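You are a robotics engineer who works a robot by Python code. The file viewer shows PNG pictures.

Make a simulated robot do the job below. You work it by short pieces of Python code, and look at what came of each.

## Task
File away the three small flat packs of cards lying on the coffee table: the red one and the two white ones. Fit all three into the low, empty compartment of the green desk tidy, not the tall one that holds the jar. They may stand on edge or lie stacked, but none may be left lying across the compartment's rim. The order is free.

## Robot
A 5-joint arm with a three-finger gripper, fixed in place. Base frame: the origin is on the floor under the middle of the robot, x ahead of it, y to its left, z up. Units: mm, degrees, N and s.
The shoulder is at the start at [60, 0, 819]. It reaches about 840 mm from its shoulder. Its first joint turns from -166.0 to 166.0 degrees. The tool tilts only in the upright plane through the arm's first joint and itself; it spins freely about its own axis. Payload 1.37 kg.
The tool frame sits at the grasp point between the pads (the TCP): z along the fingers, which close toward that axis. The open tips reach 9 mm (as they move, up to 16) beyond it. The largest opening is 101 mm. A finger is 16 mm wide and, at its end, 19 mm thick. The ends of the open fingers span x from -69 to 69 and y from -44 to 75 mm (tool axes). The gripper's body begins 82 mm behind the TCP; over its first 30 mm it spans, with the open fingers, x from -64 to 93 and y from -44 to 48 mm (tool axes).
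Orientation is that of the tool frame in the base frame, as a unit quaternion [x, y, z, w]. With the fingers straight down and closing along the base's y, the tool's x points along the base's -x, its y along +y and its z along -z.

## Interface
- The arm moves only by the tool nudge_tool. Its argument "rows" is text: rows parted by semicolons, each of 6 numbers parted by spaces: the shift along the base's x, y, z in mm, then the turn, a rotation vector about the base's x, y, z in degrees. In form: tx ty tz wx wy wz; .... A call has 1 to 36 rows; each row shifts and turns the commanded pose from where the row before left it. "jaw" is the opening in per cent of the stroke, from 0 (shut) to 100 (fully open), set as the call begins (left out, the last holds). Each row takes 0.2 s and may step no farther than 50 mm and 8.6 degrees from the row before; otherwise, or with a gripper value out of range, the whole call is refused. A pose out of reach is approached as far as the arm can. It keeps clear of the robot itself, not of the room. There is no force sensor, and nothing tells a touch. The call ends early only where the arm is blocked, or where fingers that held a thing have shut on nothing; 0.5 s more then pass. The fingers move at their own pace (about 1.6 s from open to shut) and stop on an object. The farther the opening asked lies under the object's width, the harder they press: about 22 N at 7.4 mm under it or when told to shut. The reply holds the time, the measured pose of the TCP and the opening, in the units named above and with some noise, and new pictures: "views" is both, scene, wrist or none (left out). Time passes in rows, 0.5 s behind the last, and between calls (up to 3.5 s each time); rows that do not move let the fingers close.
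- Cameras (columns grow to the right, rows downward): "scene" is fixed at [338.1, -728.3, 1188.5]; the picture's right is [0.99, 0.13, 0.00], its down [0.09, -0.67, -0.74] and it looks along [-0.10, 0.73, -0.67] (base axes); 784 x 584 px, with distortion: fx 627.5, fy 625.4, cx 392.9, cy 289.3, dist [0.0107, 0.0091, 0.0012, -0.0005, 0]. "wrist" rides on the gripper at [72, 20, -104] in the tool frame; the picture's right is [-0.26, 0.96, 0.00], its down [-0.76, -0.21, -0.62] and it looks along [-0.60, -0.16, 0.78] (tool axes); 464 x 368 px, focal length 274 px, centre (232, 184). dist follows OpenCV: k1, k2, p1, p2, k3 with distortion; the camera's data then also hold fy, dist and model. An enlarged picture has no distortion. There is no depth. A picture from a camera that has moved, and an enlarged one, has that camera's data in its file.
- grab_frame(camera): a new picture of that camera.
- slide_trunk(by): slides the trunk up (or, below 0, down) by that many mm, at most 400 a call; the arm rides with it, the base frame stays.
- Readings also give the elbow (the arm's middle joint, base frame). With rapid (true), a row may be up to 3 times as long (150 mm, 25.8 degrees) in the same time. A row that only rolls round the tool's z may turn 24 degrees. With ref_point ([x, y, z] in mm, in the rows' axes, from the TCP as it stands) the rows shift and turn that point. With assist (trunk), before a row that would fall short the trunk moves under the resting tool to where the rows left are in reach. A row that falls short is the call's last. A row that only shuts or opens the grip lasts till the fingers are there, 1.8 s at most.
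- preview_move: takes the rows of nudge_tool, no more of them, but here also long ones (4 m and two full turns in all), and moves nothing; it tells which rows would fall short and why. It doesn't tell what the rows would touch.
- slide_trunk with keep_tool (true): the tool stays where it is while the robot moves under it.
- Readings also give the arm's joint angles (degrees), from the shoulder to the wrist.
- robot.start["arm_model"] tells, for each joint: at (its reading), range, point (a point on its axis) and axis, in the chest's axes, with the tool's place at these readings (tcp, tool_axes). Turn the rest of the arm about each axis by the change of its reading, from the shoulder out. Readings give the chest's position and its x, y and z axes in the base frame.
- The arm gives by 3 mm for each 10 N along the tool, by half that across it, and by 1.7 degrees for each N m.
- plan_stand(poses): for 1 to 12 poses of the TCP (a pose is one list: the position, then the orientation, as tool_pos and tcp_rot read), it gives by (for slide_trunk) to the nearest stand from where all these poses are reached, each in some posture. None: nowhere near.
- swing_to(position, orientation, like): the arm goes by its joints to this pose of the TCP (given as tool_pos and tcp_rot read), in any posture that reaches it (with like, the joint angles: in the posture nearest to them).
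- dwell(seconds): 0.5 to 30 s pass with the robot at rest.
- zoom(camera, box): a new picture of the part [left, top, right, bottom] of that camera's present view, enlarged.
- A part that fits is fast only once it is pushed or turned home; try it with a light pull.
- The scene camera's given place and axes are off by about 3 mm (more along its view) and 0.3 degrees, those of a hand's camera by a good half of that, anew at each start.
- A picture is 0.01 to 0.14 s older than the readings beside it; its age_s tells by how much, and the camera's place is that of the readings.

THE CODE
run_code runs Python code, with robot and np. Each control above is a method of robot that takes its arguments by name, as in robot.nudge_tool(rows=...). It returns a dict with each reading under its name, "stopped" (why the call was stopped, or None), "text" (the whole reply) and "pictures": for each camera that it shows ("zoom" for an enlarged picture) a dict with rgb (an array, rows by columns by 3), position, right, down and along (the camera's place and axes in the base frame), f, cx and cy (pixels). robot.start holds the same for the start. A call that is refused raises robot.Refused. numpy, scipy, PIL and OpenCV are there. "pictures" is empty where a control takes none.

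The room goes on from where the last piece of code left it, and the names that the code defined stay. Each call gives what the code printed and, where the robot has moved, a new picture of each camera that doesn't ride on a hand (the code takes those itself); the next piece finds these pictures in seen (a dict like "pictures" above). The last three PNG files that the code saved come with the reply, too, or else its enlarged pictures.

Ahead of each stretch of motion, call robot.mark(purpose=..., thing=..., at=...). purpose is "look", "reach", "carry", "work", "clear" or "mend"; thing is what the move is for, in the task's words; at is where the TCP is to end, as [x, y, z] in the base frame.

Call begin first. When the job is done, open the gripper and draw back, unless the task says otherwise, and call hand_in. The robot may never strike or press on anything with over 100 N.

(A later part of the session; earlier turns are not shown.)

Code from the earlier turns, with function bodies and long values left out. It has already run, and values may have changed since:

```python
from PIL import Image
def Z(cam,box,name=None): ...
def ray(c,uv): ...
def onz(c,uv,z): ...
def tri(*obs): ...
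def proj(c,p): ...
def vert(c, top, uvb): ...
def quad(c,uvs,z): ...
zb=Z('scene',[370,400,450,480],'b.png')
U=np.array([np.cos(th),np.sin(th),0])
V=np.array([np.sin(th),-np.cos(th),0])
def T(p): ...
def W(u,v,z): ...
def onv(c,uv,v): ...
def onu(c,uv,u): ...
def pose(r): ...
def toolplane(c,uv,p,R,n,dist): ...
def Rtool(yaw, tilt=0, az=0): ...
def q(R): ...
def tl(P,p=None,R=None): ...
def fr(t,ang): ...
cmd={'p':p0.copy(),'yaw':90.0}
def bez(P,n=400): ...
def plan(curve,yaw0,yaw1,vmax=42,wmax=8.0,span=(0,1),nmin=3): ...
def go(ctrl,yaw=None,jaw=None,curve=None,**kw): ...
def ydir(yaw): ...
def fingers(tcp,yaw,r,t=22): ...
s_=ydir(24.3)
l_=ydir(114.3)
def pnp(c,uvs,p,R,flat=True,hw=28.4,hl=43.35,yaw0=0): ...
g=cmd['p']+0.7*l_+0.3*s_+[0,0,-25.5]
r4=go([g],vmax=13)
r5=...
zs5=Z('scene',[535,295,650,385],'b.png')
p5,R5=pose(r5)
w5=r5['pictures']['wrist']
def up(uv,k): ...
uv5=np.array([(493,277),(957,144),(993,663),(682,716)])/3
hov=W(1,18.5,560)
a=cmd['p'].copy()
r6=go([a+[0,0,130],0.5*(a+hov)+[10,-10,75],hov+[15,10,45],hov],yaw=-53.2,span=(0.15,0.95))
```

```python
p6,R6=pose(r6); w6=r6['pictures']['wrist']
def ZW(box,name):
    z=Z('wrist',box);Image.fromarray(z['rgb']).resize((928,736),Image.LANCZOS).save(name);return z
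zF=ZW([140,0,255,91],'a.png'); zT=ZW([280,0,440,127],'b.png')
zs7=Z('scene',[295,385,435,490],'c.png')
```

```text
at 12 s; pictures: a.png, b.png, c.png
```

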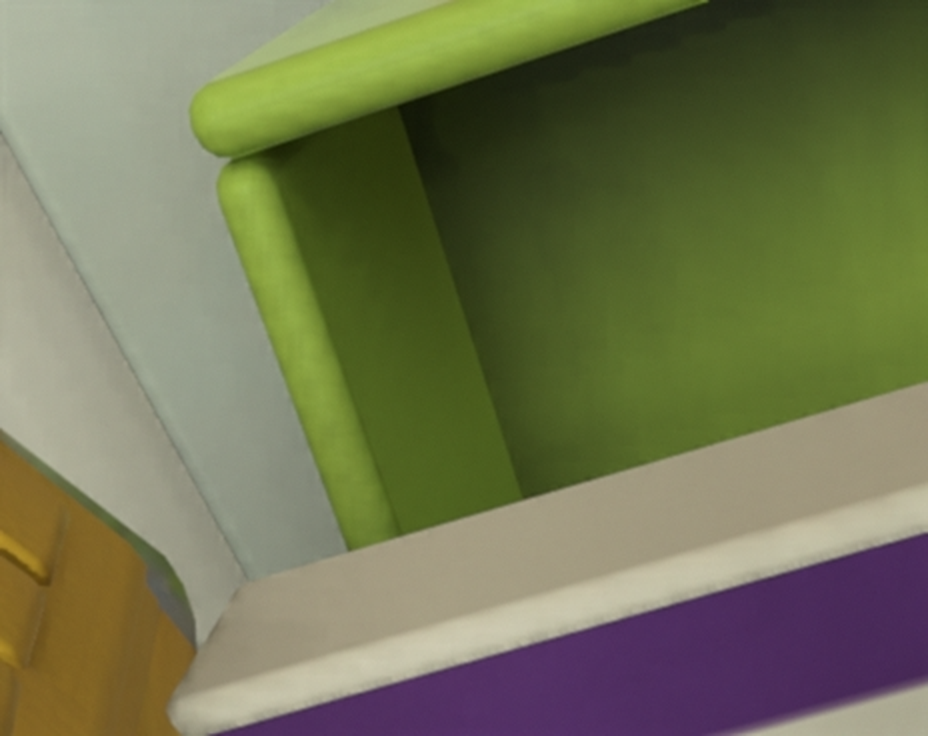

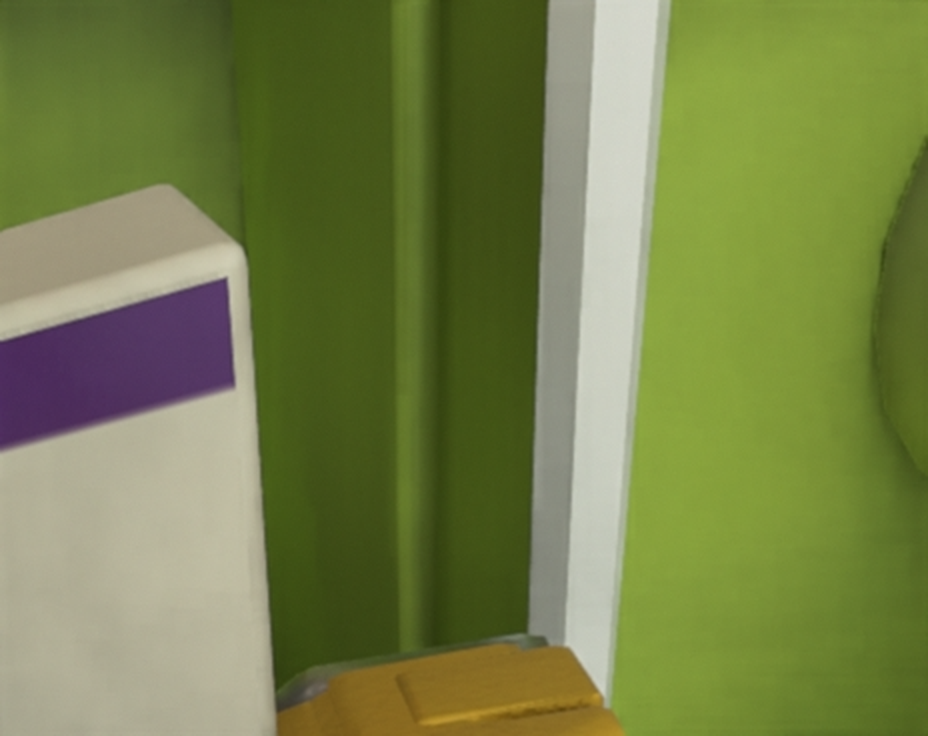

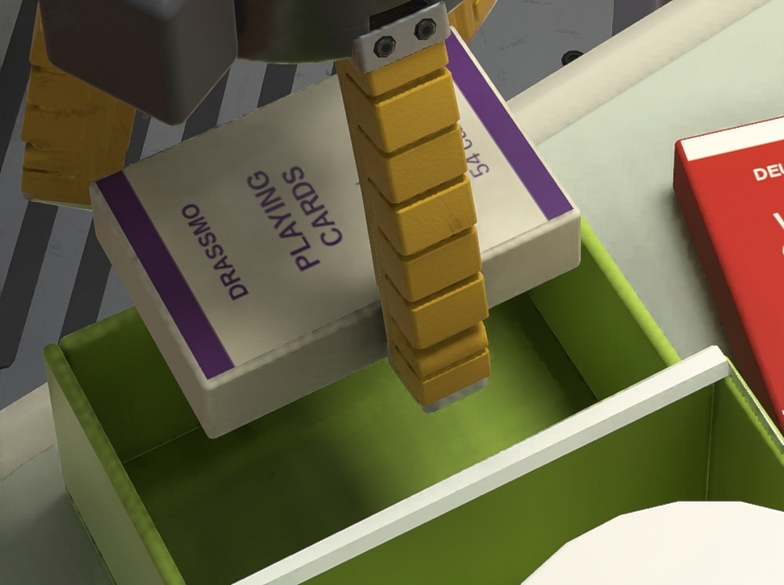

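```python
h=lambda uv:np.array(uv,float)/2
print('rim corner',tri((zF,h((214,118))),(zb,(231,65))))
print('stripe corners',tri((w6,uv5[1]),(zs7,(573,209))),tri((w6,uv5[2]),(zs7,(208,379))),tri((w6,uv5[3]),(zs7,(96,181))))
for nm,c,uvs,z in [('front inner top',zF,[(283,200),(398,535)],507.5),('front outer top',zF,[(220,195),(347,550)],508),('front floor',zF,[(400,108),(523,497)],453),
   ('side inner',zF,[(290,141),(705,2)],508),('back floor',zT,[(232,20),(242,230)],453),('back wall top',zT,[(391,10),(400,645)],508),
   ('tall rim top near',zT,[(595,10),(566,640)],537.5),('tall rim top far',zT,[(660,10),(608,690)],537.5),('tall rim low near',zT,[(549,10),(529,630)],532)]:
    print(nm,[tl(onz(c,h(uv),z),p6,R6) for uv in uvs],[T(onz(c,h(uv),z)) for uv in uvs])
print('pack front bottom',toolplane(zF,h((240,584)),p6,R6,(0,0,1),17.5),'top',toolplane(zF,h((168,712)),p6,R6,(0,0,1),-0.8))
print('pack back top',toolplane(zT,h((246,255)),p6,R6,(0,0,1),-0.8),'bottom',toolplane(zT,h((172,184)),p6,R6,(0,0,1),17.2))
print('scene pack in tidy frame',[T(onz(zs7,uv,559)) for uv in [(90,185),(205,386),(581,210)]],T(p6))
```

```text
rim corner (array([ 266.9, -224.8,  506.6]), [2.8, 2.8])
stripe corners (array([ 286.8, -284. ,  562.8]), [2.5, 2.5]) (array([ 216.8, -336.4,  562. ]), [2.2, 2.2]) (array([ 181.7, -290.3,  560.5]), [1.9, 1.9])
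front inner top [array([ 59.2, -13.9,  51.6]), array([ 38.8, -14.1,  51.6])] [array([ 59.5,   5.6, 507.5]), array([ 39.1,   5.5, 507.5])]
front outer top [array([ 60.5, -17.4,  51.1]), array([ 38.9, -17.6,  51.1])] [array([ 60.8,   2.1, 508. ]), array([ 39.2,   1.9, 508. ])]
front floor [array([ 57.9, -13.7, 106.1]), array([ 26.9, -13.7, 106.1])] [array([ 58.2,   5.8, 453. ]), array([ 27.2,   5.8, 453. ])]
side inner [array([ 62. , -12.1,  51.1]), array([62.1, 14.2, 51.1])] [array([ 62.4,   7.4, 508. ]), array([ 62.5,  33.7, 508. ])]
back floor [array([ 40.8,  69.5, 106.1]), array([ 19. ,  69.2, 106.1])] [array([ 41.2,  89.1, 453. ]), array([ 19.4,  88.7, 453. ])]
back wall top [array([46.5, 69.2, 51.1]), array([-10.6,  69.4,  51.1])] [array([ 46.9,  88.7, 508. ]), array([-10.2,  89. , 508. ])]
tall rim top near [array([47.9, 72.9, 21.6]), array([ 2. , 73.4, 21.6])] [array([ 48.3,  92.5, 537.5]), array([  2.4,  93. , 537.5])]
tall rim top far [array([46.8, 77.1, 21.6]), array([-3.7, 77.1, 21.6])] [array([ 47.2,  96.6, 537.5]), array([ -3.3,  96.7, 537.5])]
tall rim low near [array([47.7, 72.1, 27.1]), array([ 0.7, 72.6, 27.1])] [array([ 48.1,  91.7, 532. ]), array([  1.1,  92.2, 532. ])]
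pack front bottom [ 46.1 -15.8  17.5] top [ 45.7 -16.1  -0.8]
pack back top [45.  44.2 -0.8] bottom [46.  43.9 17.2]
scene pack in tidy frame [array([-46.3,  -0.4, 559. ]), array([-45.8,  57.6, 559. ]), array([ 44. ,  57.5, 559. ])] [  0.4  19.6 559.1]
at 12 s; pictures: none, as the robot has not moved
```

```python
tgt=cmd['p']+3.0*U+3.8*V+[0,0,-34]
robot.mark(purpose='carry',thing='white pack of cards (purple stripes)',at=[float(x) for x in tgt])
r7=go([tgt+[0,0,30],tgt+[0,0,22],tgt],vmax=11)
p7,R7=pose(r7);print(T(p7))
Image.fromarray(r7['pictures']['wrist']['rgb']).resize((1392,1104),Image.LANCZOS).save('a.png')
zs8=Z('scene',[295,395,435,500],'b.png')
```

```text
5 rows; cmd {'p': array([ 232.7, -276.9,  526. ]), 'yaw': -53.2} stopped None
clock: 13.7
tool_pos: [233.7, -277.2, 526.3]
tcp_rot: [0.949, 0.316, 0.0, 0.0]
finger_gap: 80.0
joint angles: [57.9, 47.6, 0.0, 128.2, 0.0, 4.3, 85.2]
elbow: [204.9, -229.0, 1021.6]
joints allow a turn about the tool's z of: [80.0, -250.0]
trunk travel left (down, up): [-218.0, 372.0]
chest position: [0.2, -0.0, 818.8]
chest axes: [[1.0, 0.0, 0.0005], [0.0, 1.0, 0.0003], [-0.0005, -0.0003, 1.0]]
[  4.7  23.2 526.3]
at 14 s; pictures: scene, a.png, b.png
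```

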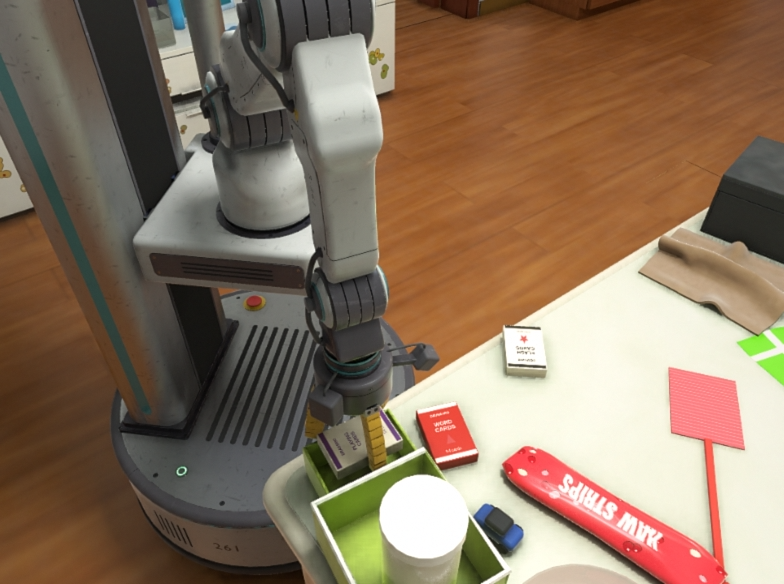

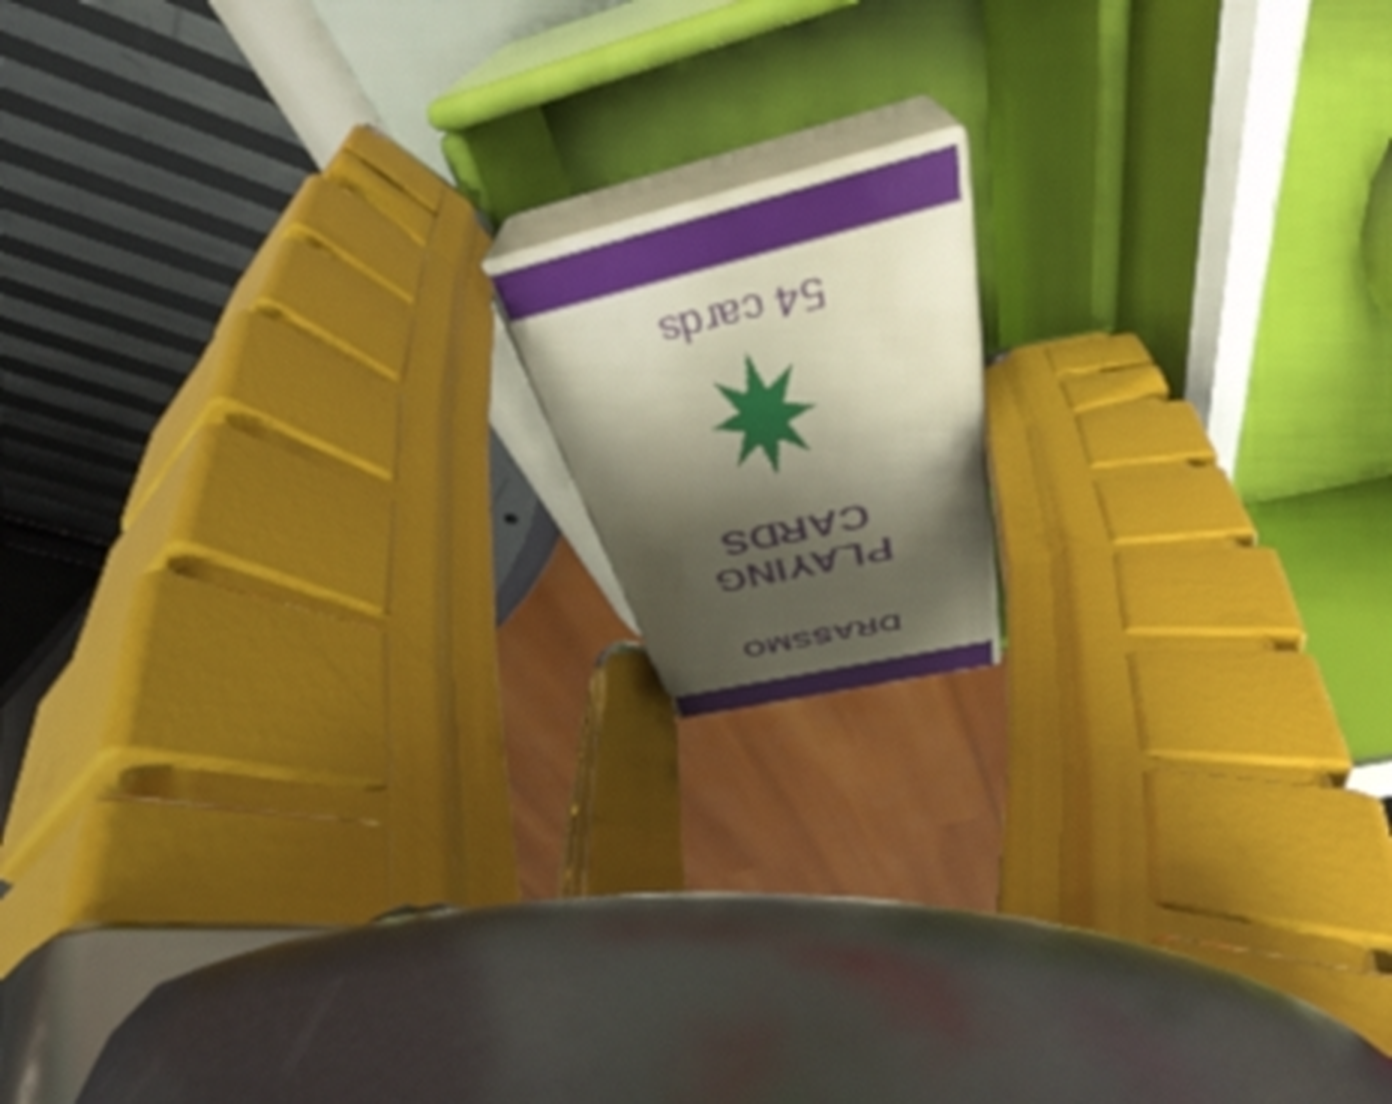

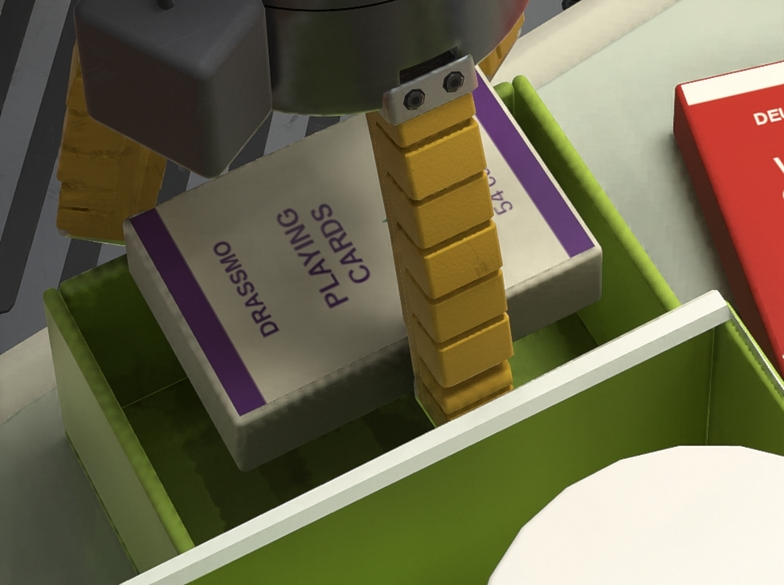

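```python
w7=r7['pictures']['wrist'];t3=lambda uv:np.array(uv,float)/3
print('rim corner',tri((zF,h((214,118))),(w7,t3((444,112)))))
for nm,uvs,z in [('front floor',[(543,108),(572,190)],453),('front inner top',[(470,150),(495,215)],507.5),('back floor',[(987,20),(986,300)],453),('back wall top',[(1100,20),(1091,320)],508),('tall rim top near',[(1256,10),(1208,400)],537.5),('tall rim low near',[(1220,10),(1186,390)],532)]:
    print(nm,[tl(onz(w7,t3(uv),z),p7,R7) for uv in uvs])
print([T(onz(zs8,uv,526.3)) for uv in [(124,219),(236,422),(602,247)]],[T(onz(zs8,uv,507)) for uv in [(129,277),(243,471),(601,297)]])
zF2=ZW([120,15,200,95],'a.png')
zs9=Z('scene',[295,420,355,470],'b.png')
```

```text
rim corner (array([ 266.1, -223. ,  488.5]), [0.6, 0.6])
front floor [array([ 50. , -16.2,  73.3]), array([ 34.6, -16.1,  73.3])]
front inner top [array([ 54.6, -16.3,  18.8]), array([ 45.9, -16.6,  18.8])]
back floor [array([42.1, 66.6, 73.3]), array([-11. ,  63.7,  73.3])]
back wall top [array([47.7, 65.8, 18.3]), array([ 7.4, 65.6, 18.3])]
tall rim top near [array([ 50.5,  68.8, -11.2]), array([  8.5,  68.8, -11.2])]
tall rim low near [array([50.2, 68.2, -5.7]), array([ 7. , 68.8, -5.7])]
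[array([-42.3,   2.4, 526.3]), array([-42.4,  61. , 526.3]), array([ 47.5,  61. , 526.3])] [array([-43.6,   4.3, 507. ]), array([-42.2,  61.3, 507. ]), array([ 47.4,  61.2, 507. ])]
at 14 s; pictures: a.png, b.png
```

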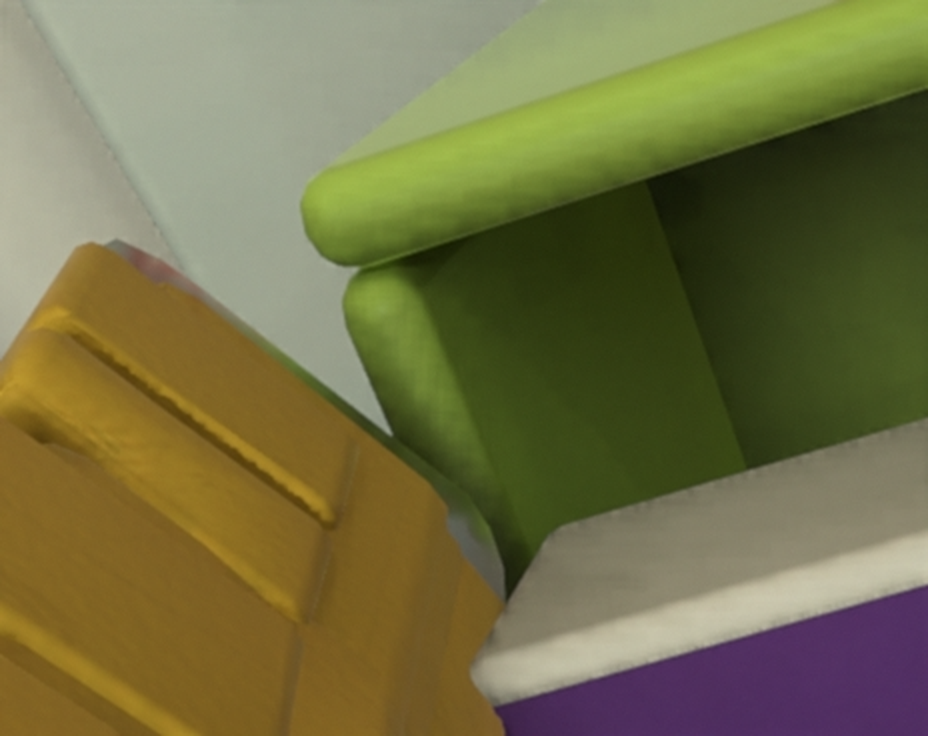

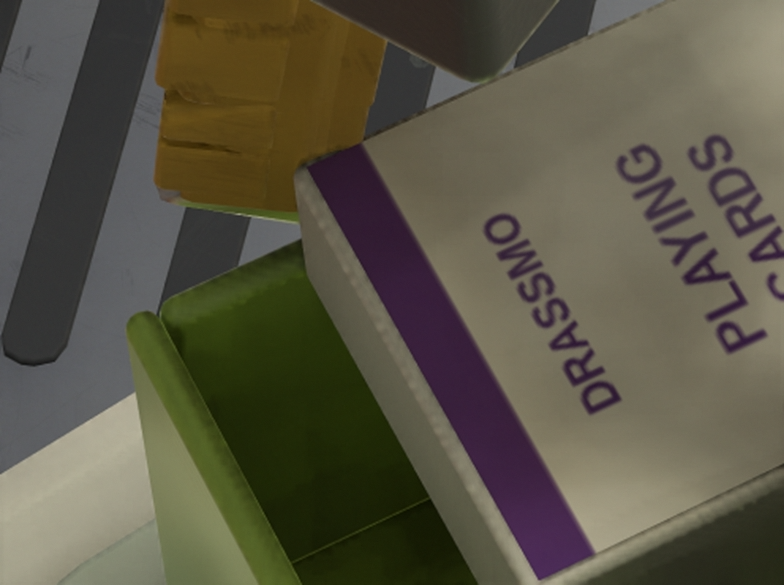

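```python
place=cmd['p'].copy()
robot.mark(purpose='clear',thing='white pack of cards (purple stripes)',at=[float(x) for x in place])
r8=robot.nudge_tool(rows='0 0 0 0 0 0',jaw=83.5,views='both');print(r8['text'])
Image.fromarray(r8['pictures']['wrist']['rgb']).resize((1392,1104),Image.LANCZOS).save('a.png')
zs10=Z('scene',[295,395,435,500],'b.png')
zk2=Z('scene',[470,305,590,395],'c.png')
```

```text
clock: 14.5
tool_pos: [234.2, -276.9, 526.1]
tcp_rot: [0.949, 0.316, 0.0, -0.001]
finger_gap: 93.9
joint angles: [57.8, 47.6, 0.0, 128.1, 0.0, 4.5, 85.3]
elbow: [202.7, -230.5, 1021.7]
joints allow a turn about the tool's z of: [80.0, -250.0]
trunk travel left (down, up): [-218.0, 372.0]
chest position: [0.2, 0.1, 818.8]
chest axes: [[1.0, 0.0, 0.0005], [0.0, 1.0, 0.0002], [-0.0005, -0.0002, 1.0]]
at 15 s; pictures: scene, a.png, b.png, c.png
```

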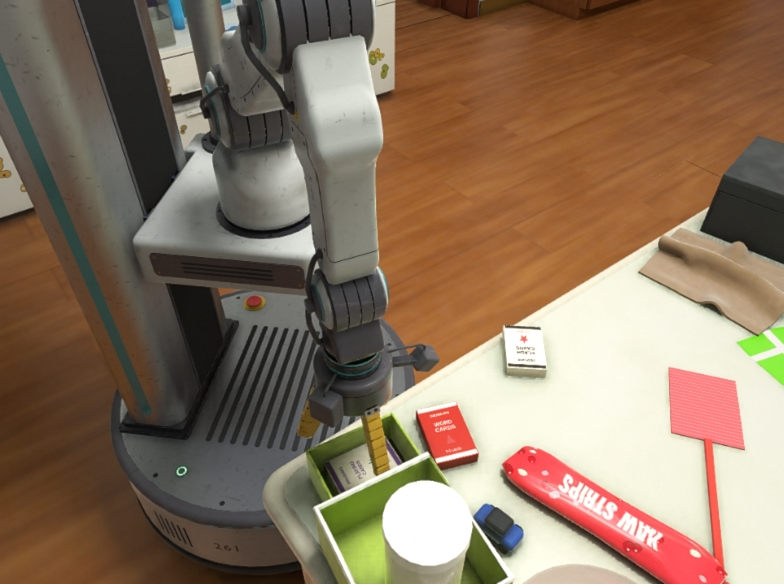

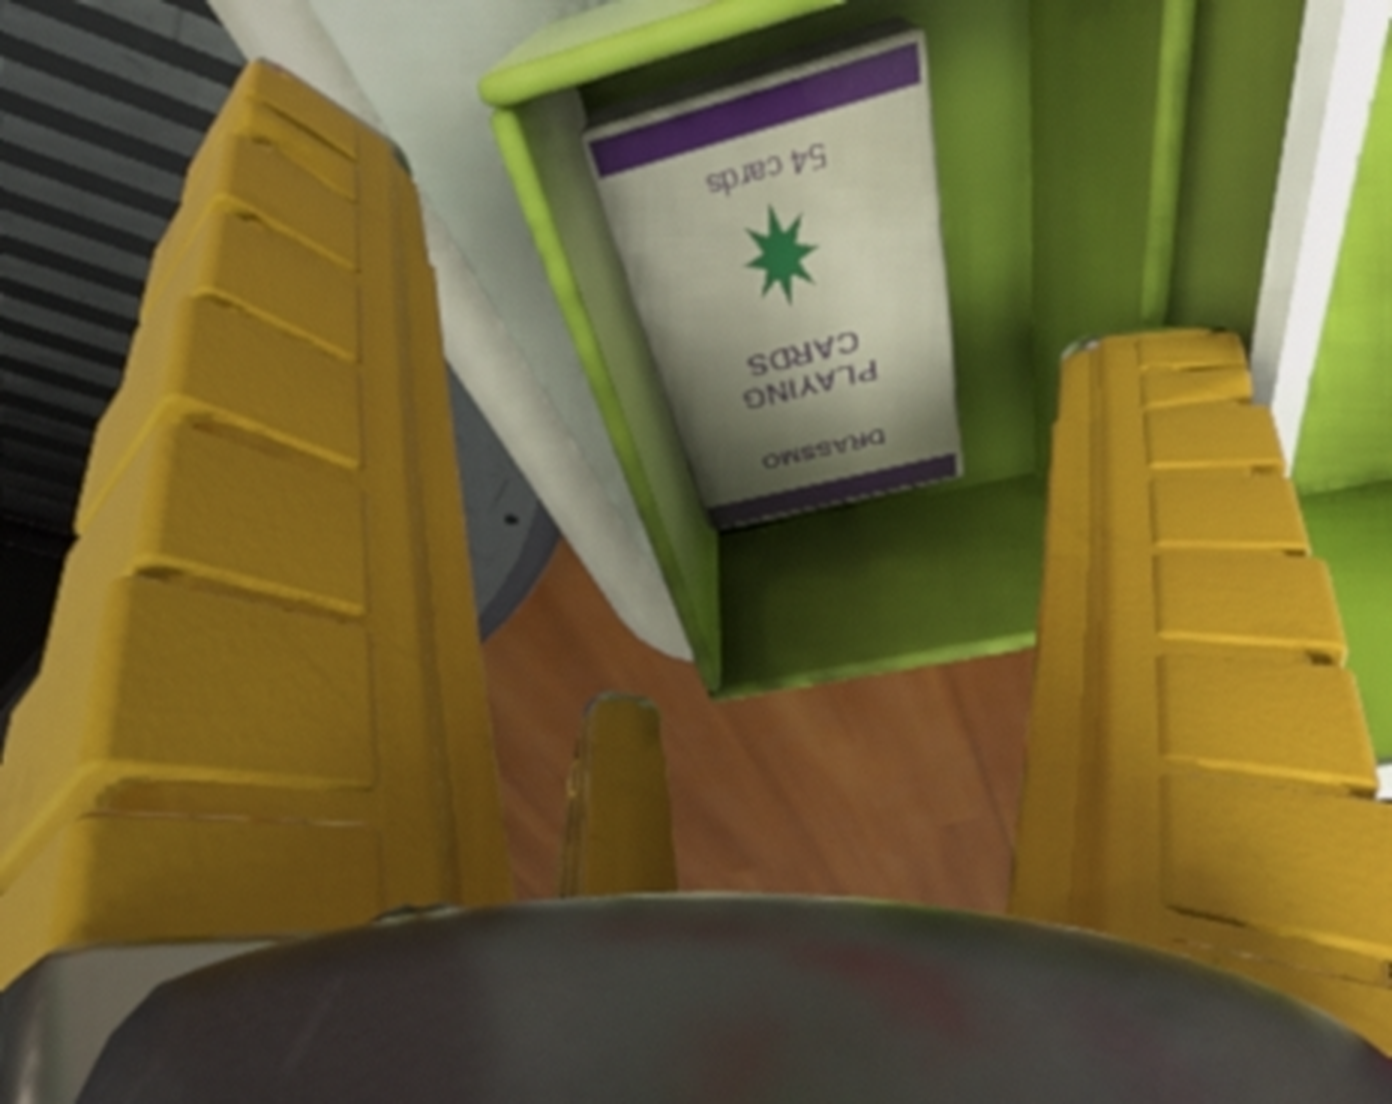

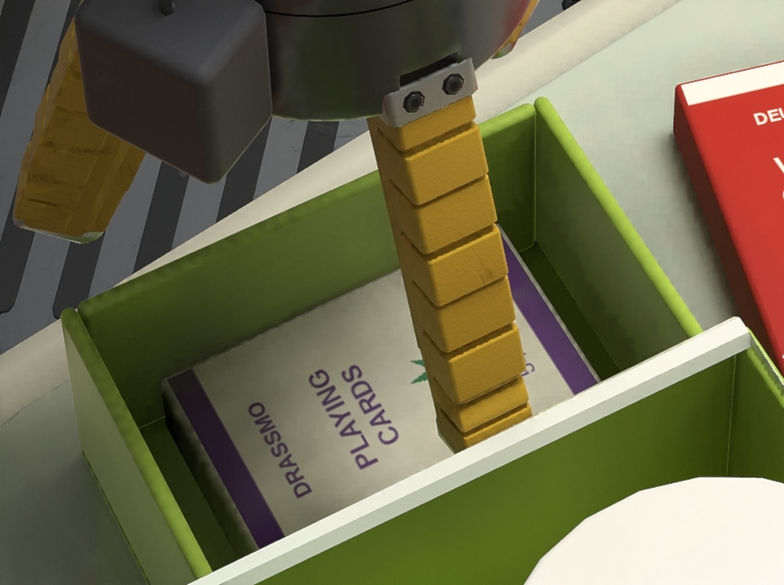

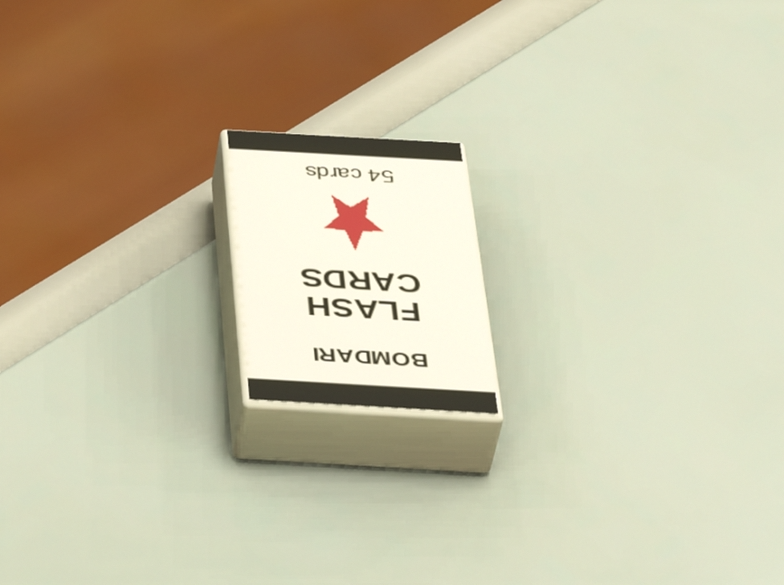

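```python
p8,R8=pose(r8); w8=r8['pictures']['wrist']
w8b=robot.grab_frame(camera='wrist')['pictures']['wrist']
Image.fromarray(w8b['rgb']).resize((1392,1104),Image.LANCZOS).save('a.png')
zs11=Z('scene',[295,395,435,500],'b.png')
for c,uvs in [(zs8,[(51,292),(521,79)]),(zs10,[(69,312),(543,101)])]:
    print([T(onz(c,uv,508)) for uv in uvs])
print(T(onz(zs8,(716,290),537)),T(onz(zs10,(738,318),537)))
print(toolplane(w8,t3((1240,335)),p8,R8,(1,0,0),8),fr(toolplane(w8,t3((258,61)),p8,R8,(0.5,0.866,0),8),-30))
print(pnp(w8,np.array([(590,143),(917,42),(957,476),(722,530)])/3,p8,R8,False))
```

```text
[array([-60.9,  -0. , 508. ]), array([ 60.5,   0.1, 508. ])]
[array([-59.4,   6.8, 508. ]), array([ 61.9,   8.2, 508. ])]
[ 60.   88.8 537. ] [ 60.5  97.1 537. ]
[ 8.  79.3  2.8] [77.8  8.   6.1]
(array([ 1.4, 22.4, 54.2, -0.3,  0.4, -1. ]), array([ 0.5,  0.4, -0.1, -0. ,  1.1, -0.4, -1.6, -0. ]))
at 15 s; pictures: a.png, b.png
```

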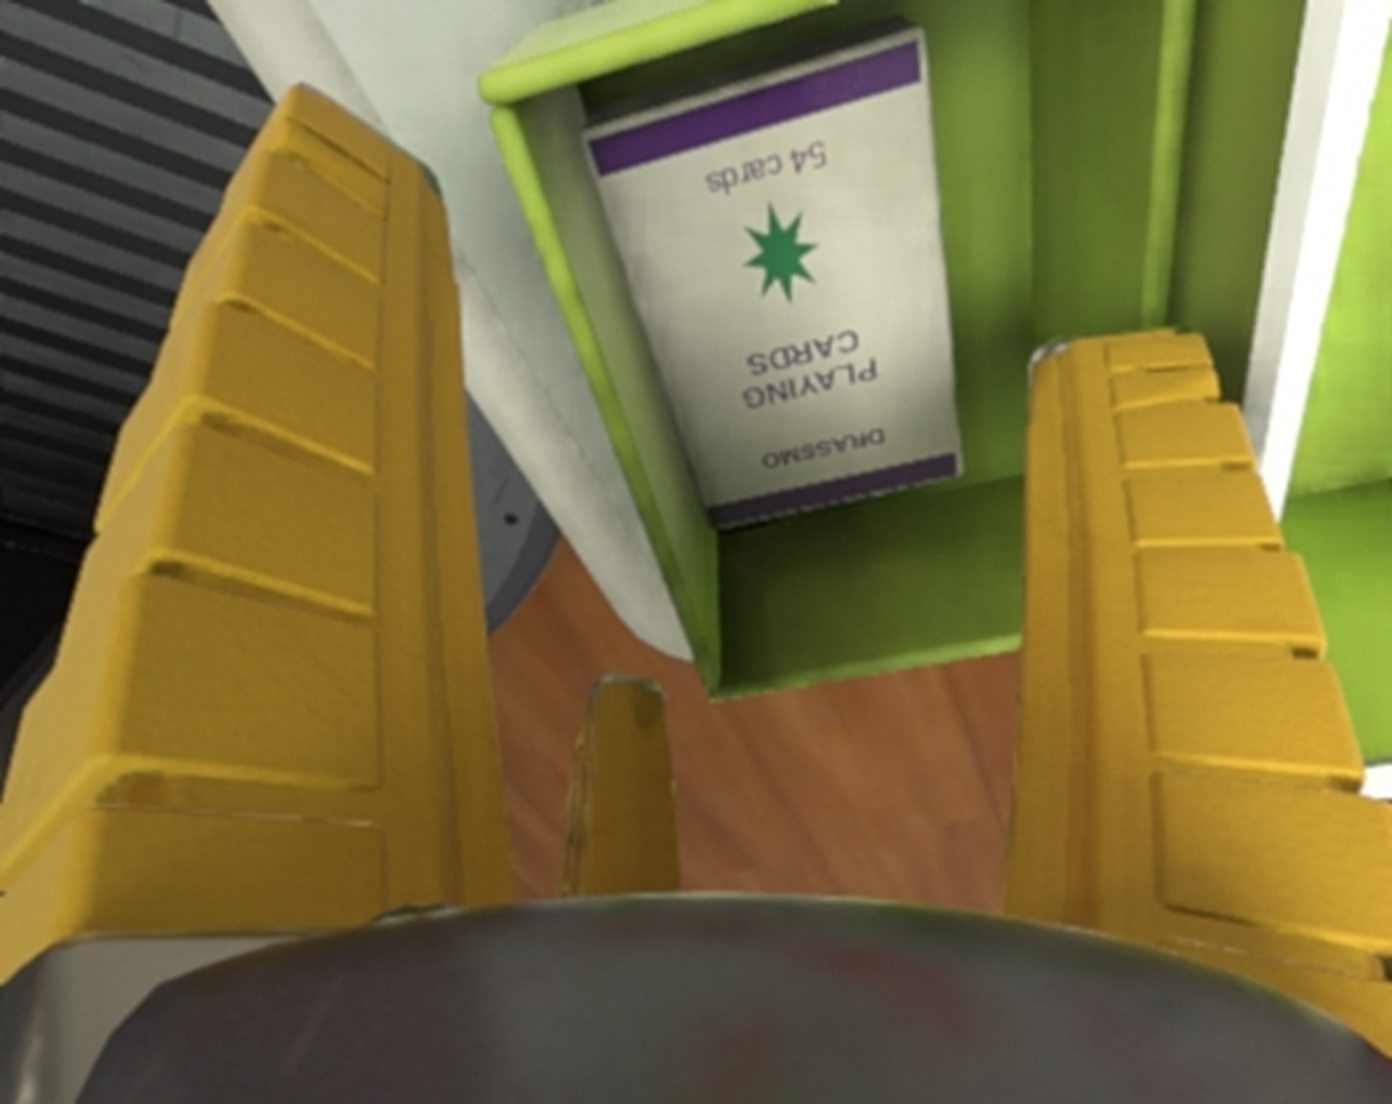

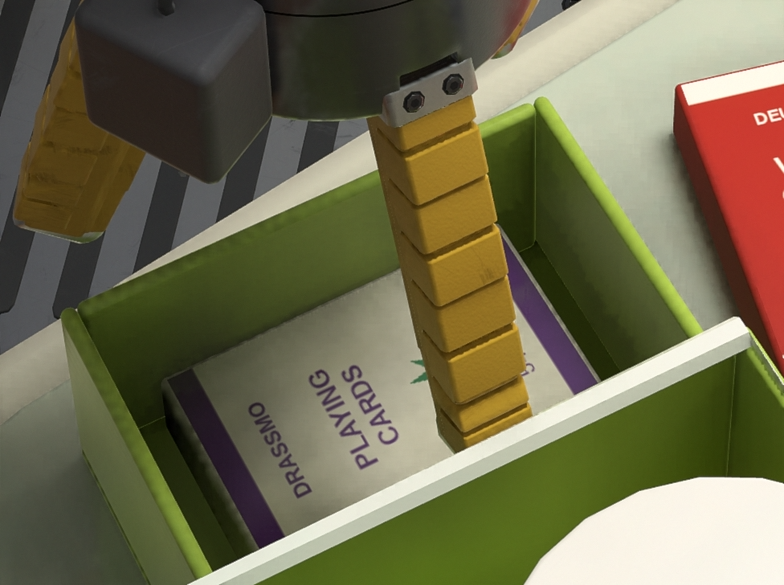

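```python
a=cmd['p'].copy(); tgt=a-8*V+22*U+[0,0,42]
robot.mark(purpose='clear',thing='white pack of cards (purple stripes)',at=[float(x) for x in tgt])
r9=go([a-5*V+[0,0,30],tgt],vmax=27)
Image.fromarray(r9['pictures']['wrist']['rgb']).resize((1392,1104),Image.LANCZOS).save('a.png')
zk2=Z('scene',[470,305,590,395],'c.png')
```

```text
3 rows; cmd {'p': array([ 245.5, -257.3,  568. ]), 'yaw': -53.2} stopped None
clock: 15.8
tool_pos: [248.3, -255.6, 569.2]
tcp_rot: [0.949, 0.316, 0.0, 0.0]
finger_gap: 82.7
joint angles: [53.6, 39.4, 0.0, 131.6, 0.0, 9.2, 89.5]
elbow: [203.1, -194.4, 1055.8]
joints allow a turn about the tool's z of: [80.0, -260.0]
trunk travel left (down, up): [-218.0, 372.0]
chest position: [0.2, 0.3, 818.8]
chest axes: [[1.0, 0.0, 0.0005], [0.0, 1.0, 0.0001], [-0.0005, -0.0001, 1.0]]
at 16 s; pictures: scene, a.png, c.png
```

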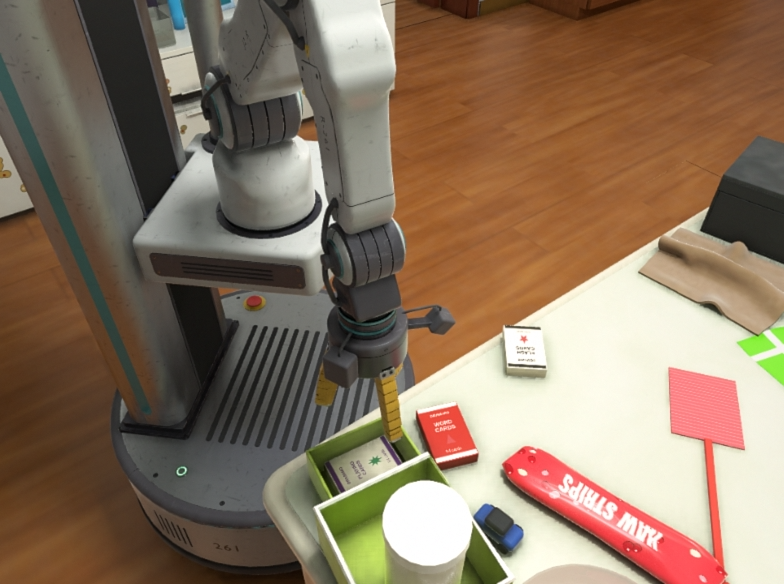

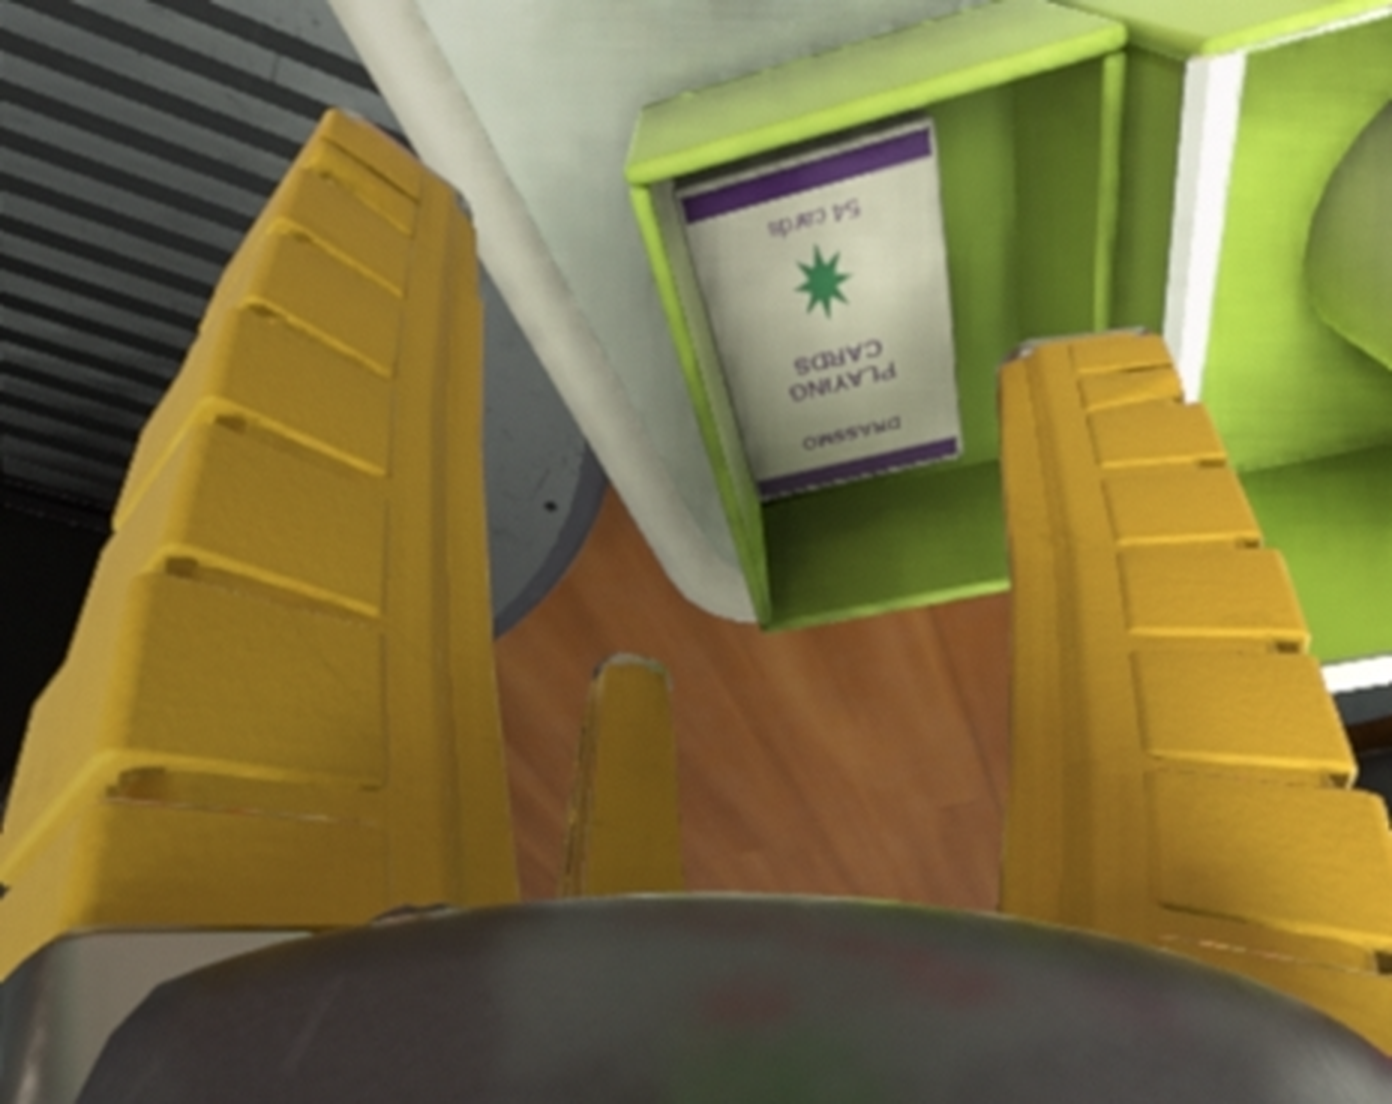

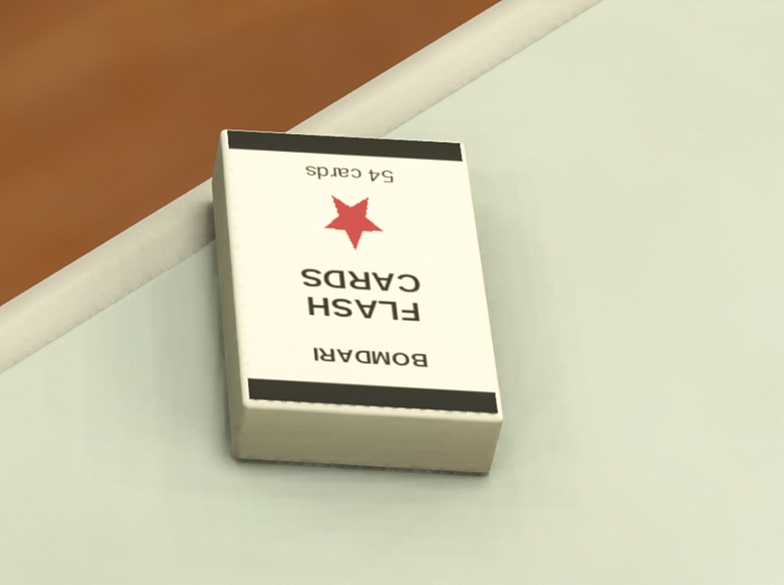

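```python
cK=np.array([455.3,-48.9,464.5]); gK=cK+34*ydir(183.3); pre=gK+[0,0,27]
print(robot.preview_move(rows='%f %f %f 0 0 -3.5; 0 0 -27 0 0 0; 0 0 90 0 0 0; %f %f 0 0 0 -55.85; 0 0 -32 0 0 0'%(*(pre-cmd['p']),*(W(5,14,0)-gK)[:2]))['text'])
robot.mark(purpose='reach',thing='white pack of cards (black stripes)',at=[float(x) for x in gK])
a=cmd['p'].copy()
r10=go([a+[60,70,5],pre+[-10,-10,55],pre],yaw=-56.7,jaw=100)
Image.fromarray(r10['pictures']['wrist']['rgb']).resize((1392,1104),Image.LANCZOS).save('a.png')
zk3=Z('scene',[440,280,590,395],'b.png')
```

```text
every row is in reach
11 rows; cmd {'p': array([421.4, -50.9, 491.5]), 'yaw': -56.7} stopped None
clock: 18.3
tool_pos: [424.2, -51.4, 489.4]
tcp_rot: [0.959, 0.285, -0.001, -0.001]
finger_gap: 98.7
joint angles: [8.1, 55.7, 0.0, 116.8, 0.0, 7.8, 138.8]
elbow: [355.8, -43.0, 981.9]
joints allow a turn about the tool's z of: [30.0, -310.0]
trunk travel left (down, up): [-218.0, 372.0]
chest position: [0.1, 0.8, 819.8]
chest axes: [[1.0, 0.0, -0.0002], [0.0, 1.0, -0.0005], [0.0002, 0.0005, 1.0]]
at 18 s; pictures: scene, a.png, b.png
```

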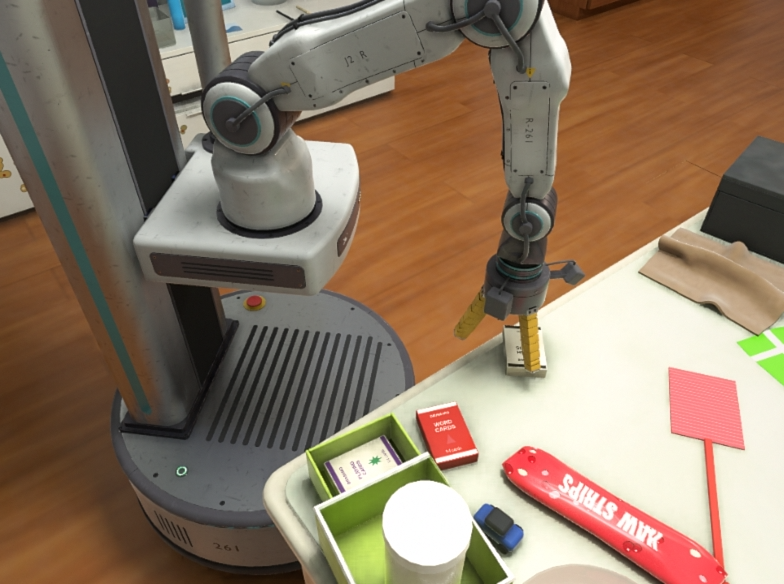

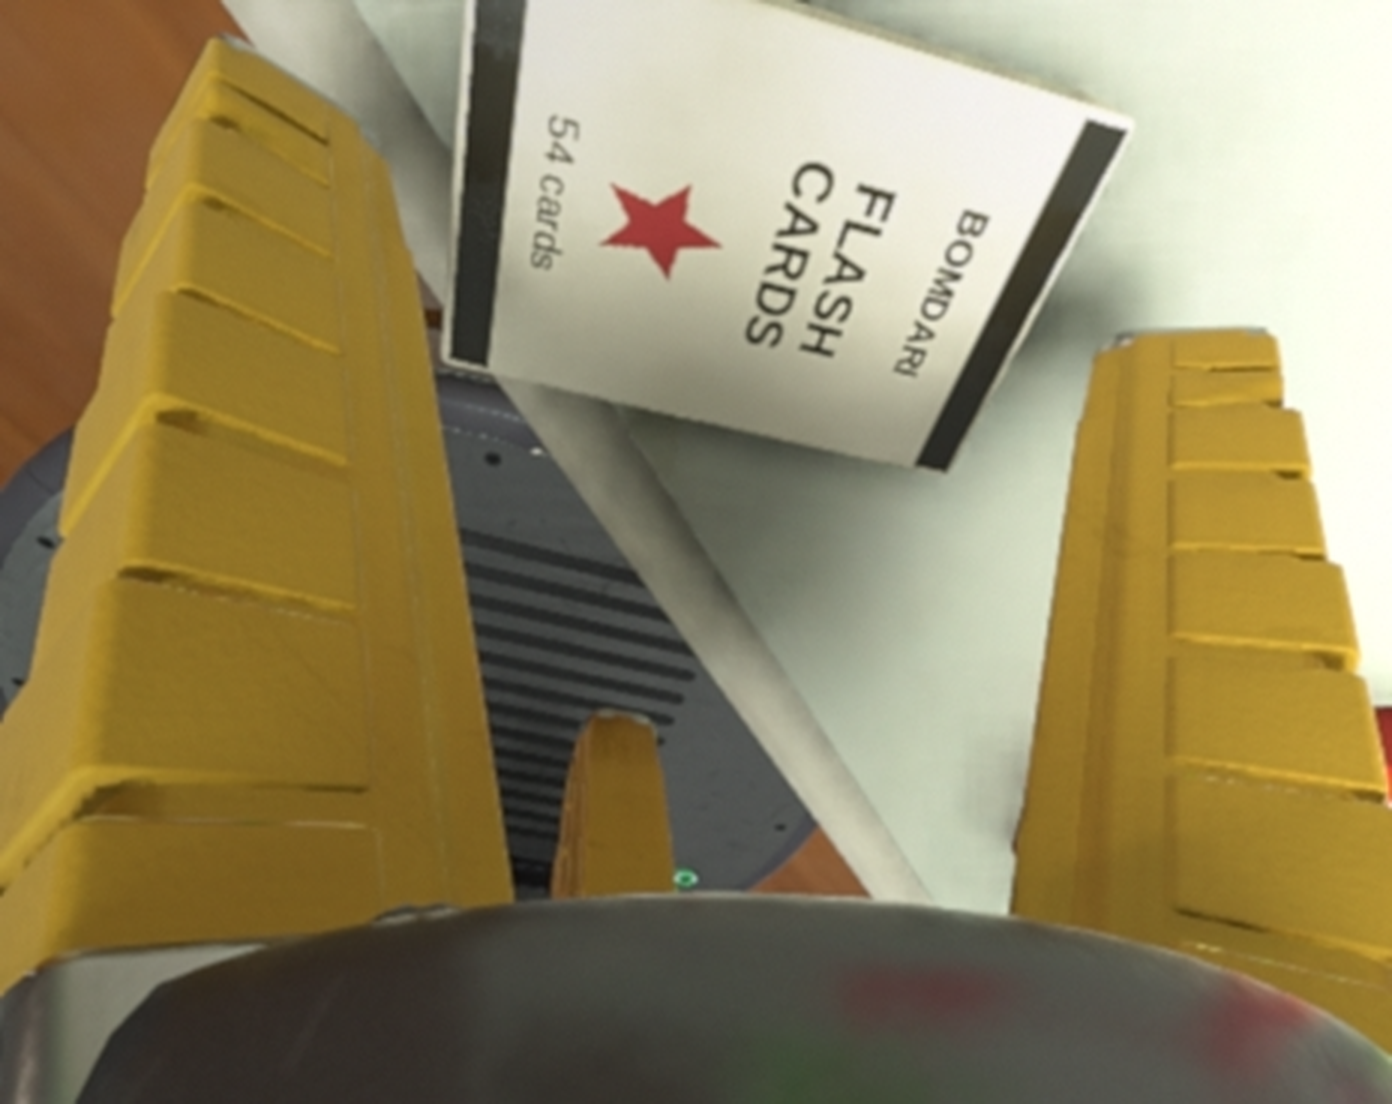

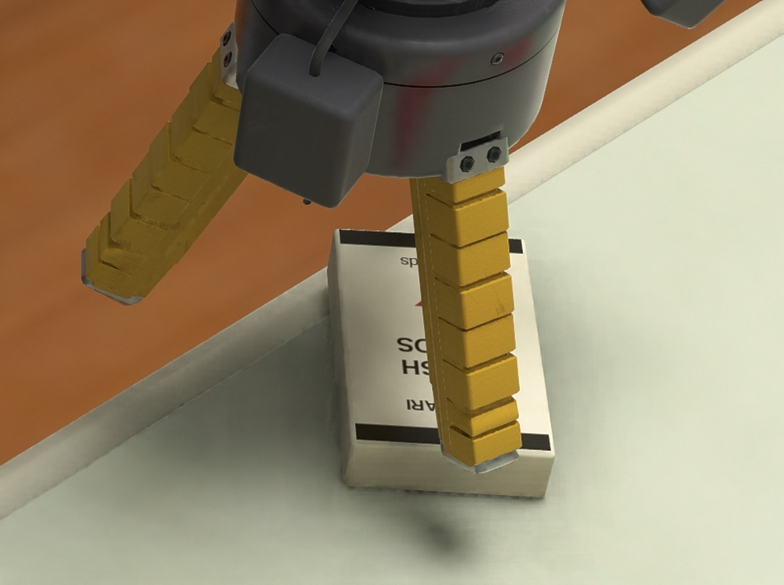

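```python
p10,R10=pose(r10); w10=r10['pictures']['wrist']
# model order: (+l,-w),(+l,+w),(-l,+w),(-l,-w); +w = tool angle 30, +l = tool angle -60
uv=[t3((451,358)),None,t3((1127,130)),t3((946,473))]
x,e=pnp(w10,uv,p10,R10,yaw0=-60);print(x,e,'in pinch frame',fr(x,30))
print([onz(w10,u,469.5) for u in uv if u is not None])
gw=robot.grab_frame(camera='wrist')['pictures']['wrist'];print(gw['position'],w10['position'])
# fingertips' outer corners in the pinch frame
print(fr(toolplane(w10,t3((1278,336)),p10,R10,(0,0,1),0.5),30),fr(toolplane(w10,t3((214,40)),p10,R10,(0,0,1),0.5),30))
print(fr(toolplane(w5,t3((1137,337)),p5,R5,(0,0,1),7),30),fr(toolplane(w5,t3((360,127)),p5,R5,(0,0,1),7),30))
zK=ZW([130,0,400,215],'a.png');print(zK['position'])
```

```text
[ 29.3  18.   19.3 -60.2] [-0.1  0.1  0.1  0.2  0.  -0.4] in pinch frame [34.4  1.  19.3]
[array([427.4,  -8.8, 469.5]), array([489.4, -92.2, 469.5]), array([432.2, -95.8, 469.5])]
[495.2 -28.9 592.9] [495.2 -28.9 592.9]
[47.3 68.4  0.5] [ 47.  -66.2   0.5]
[40.2 54.1  7. ] [ 40.  -52.3   7. ]
[495.2 -28.9 592.9]
at 18 s; pictures: a.png
```

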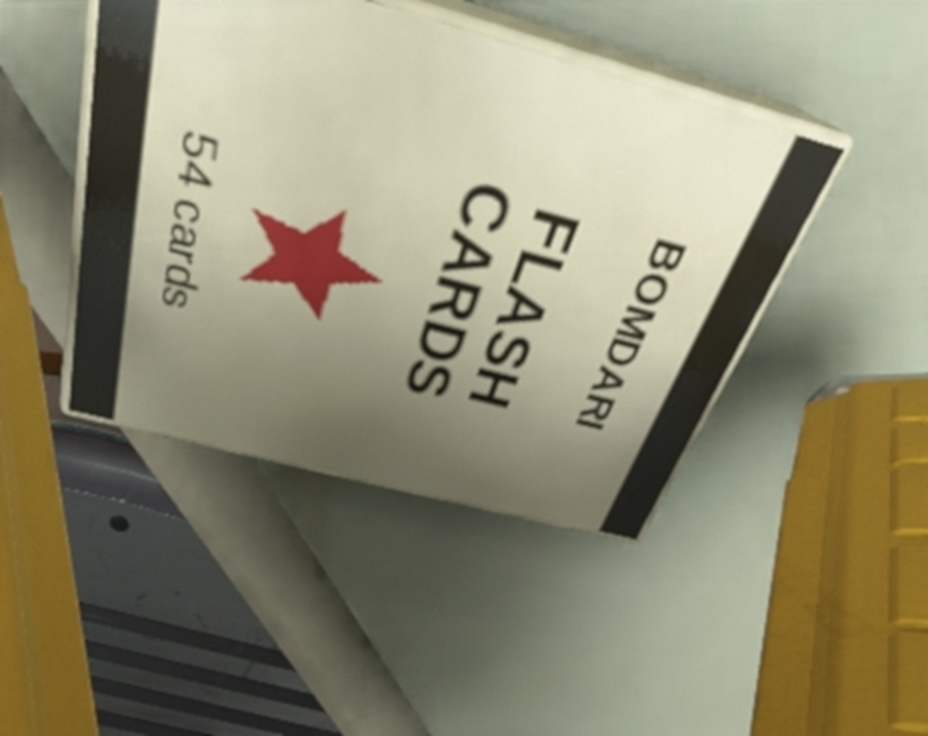

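```python
g=cmd['p']+[1.0,0,-26.3]
robot.mark(purpose='reach',thing='white pack of cards (black stripes)',at=[float(x) for x in g])
r11=go([g],vmax=14)
if abs(r11['tool_pos'][2]-g[2])<4:
    r12=robot.nudge_tool(rows='0 0 0 0 0 0',jaw=85,views='both');print(r12['text'])
    Image.fromarray(r11['pictures']['wrist']['rgb']).resize((928,736),Image.LANCZOS).save('c.png')
else: r12=r11
Image.fromarray(r12['pictures']['wrist']['rgb']).resize((1392,1104),Image.LANCZOS).save('a.png')
zk4=Z('scene',[445,305,575,405],'b.png')
```

```text
3 rows; cmd {'p': array([422.4, -50.9, 465.2]), 'yaw': -56.7} stopped None
clock: 19.3
tool_pos: [422.4, -50.5, 465.4]
tcp_rot: [0.959, 0.285, -0.001, 0.0]
finger_gap: 98.7
joint angles: [8.0, 59.8, 0.0, 115.3, 0.0, 5.1, 138.8]
elbow: [364.0, -45.1, 956.5]
joints allow a turn about the tool's z of: [30.0, -310.0]
trunk travel left (down, up): [-218.0, 372.0]
chest position: [0.1, 0.8, 819.8]
chest axes: [[1.0, 0.0, -0.0002], [0.0, 1.0, -0.0005], [0.0002, 0.0005, 1.0]]
clock: 20.2
tool_pos: [422.8, -50.2, 465.3]
tcp_rot: [0.959, 0.285, -0.001, -0.001]
finger_gap: 96.4
joint angles: [8.0, 59.8, 0.0, 115.3, 0.0, 5.0, 138.9]
elbow: [364.0, -45.1, 956.5]
joints allow a turn about the tool's z of: [30.0, -310.0]
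trunk travel left (down, up): [-218.0, 372.0]
chest position: [0.1, 0.8, 819.8]
chest axes: [[1.0, 0.0, -0.0002], [0.0, 1.0, -0.0005], [0.0002, 0.0005, 1.0]]
at 20 s; pictures: scene, c.png, a.png, b.png
```

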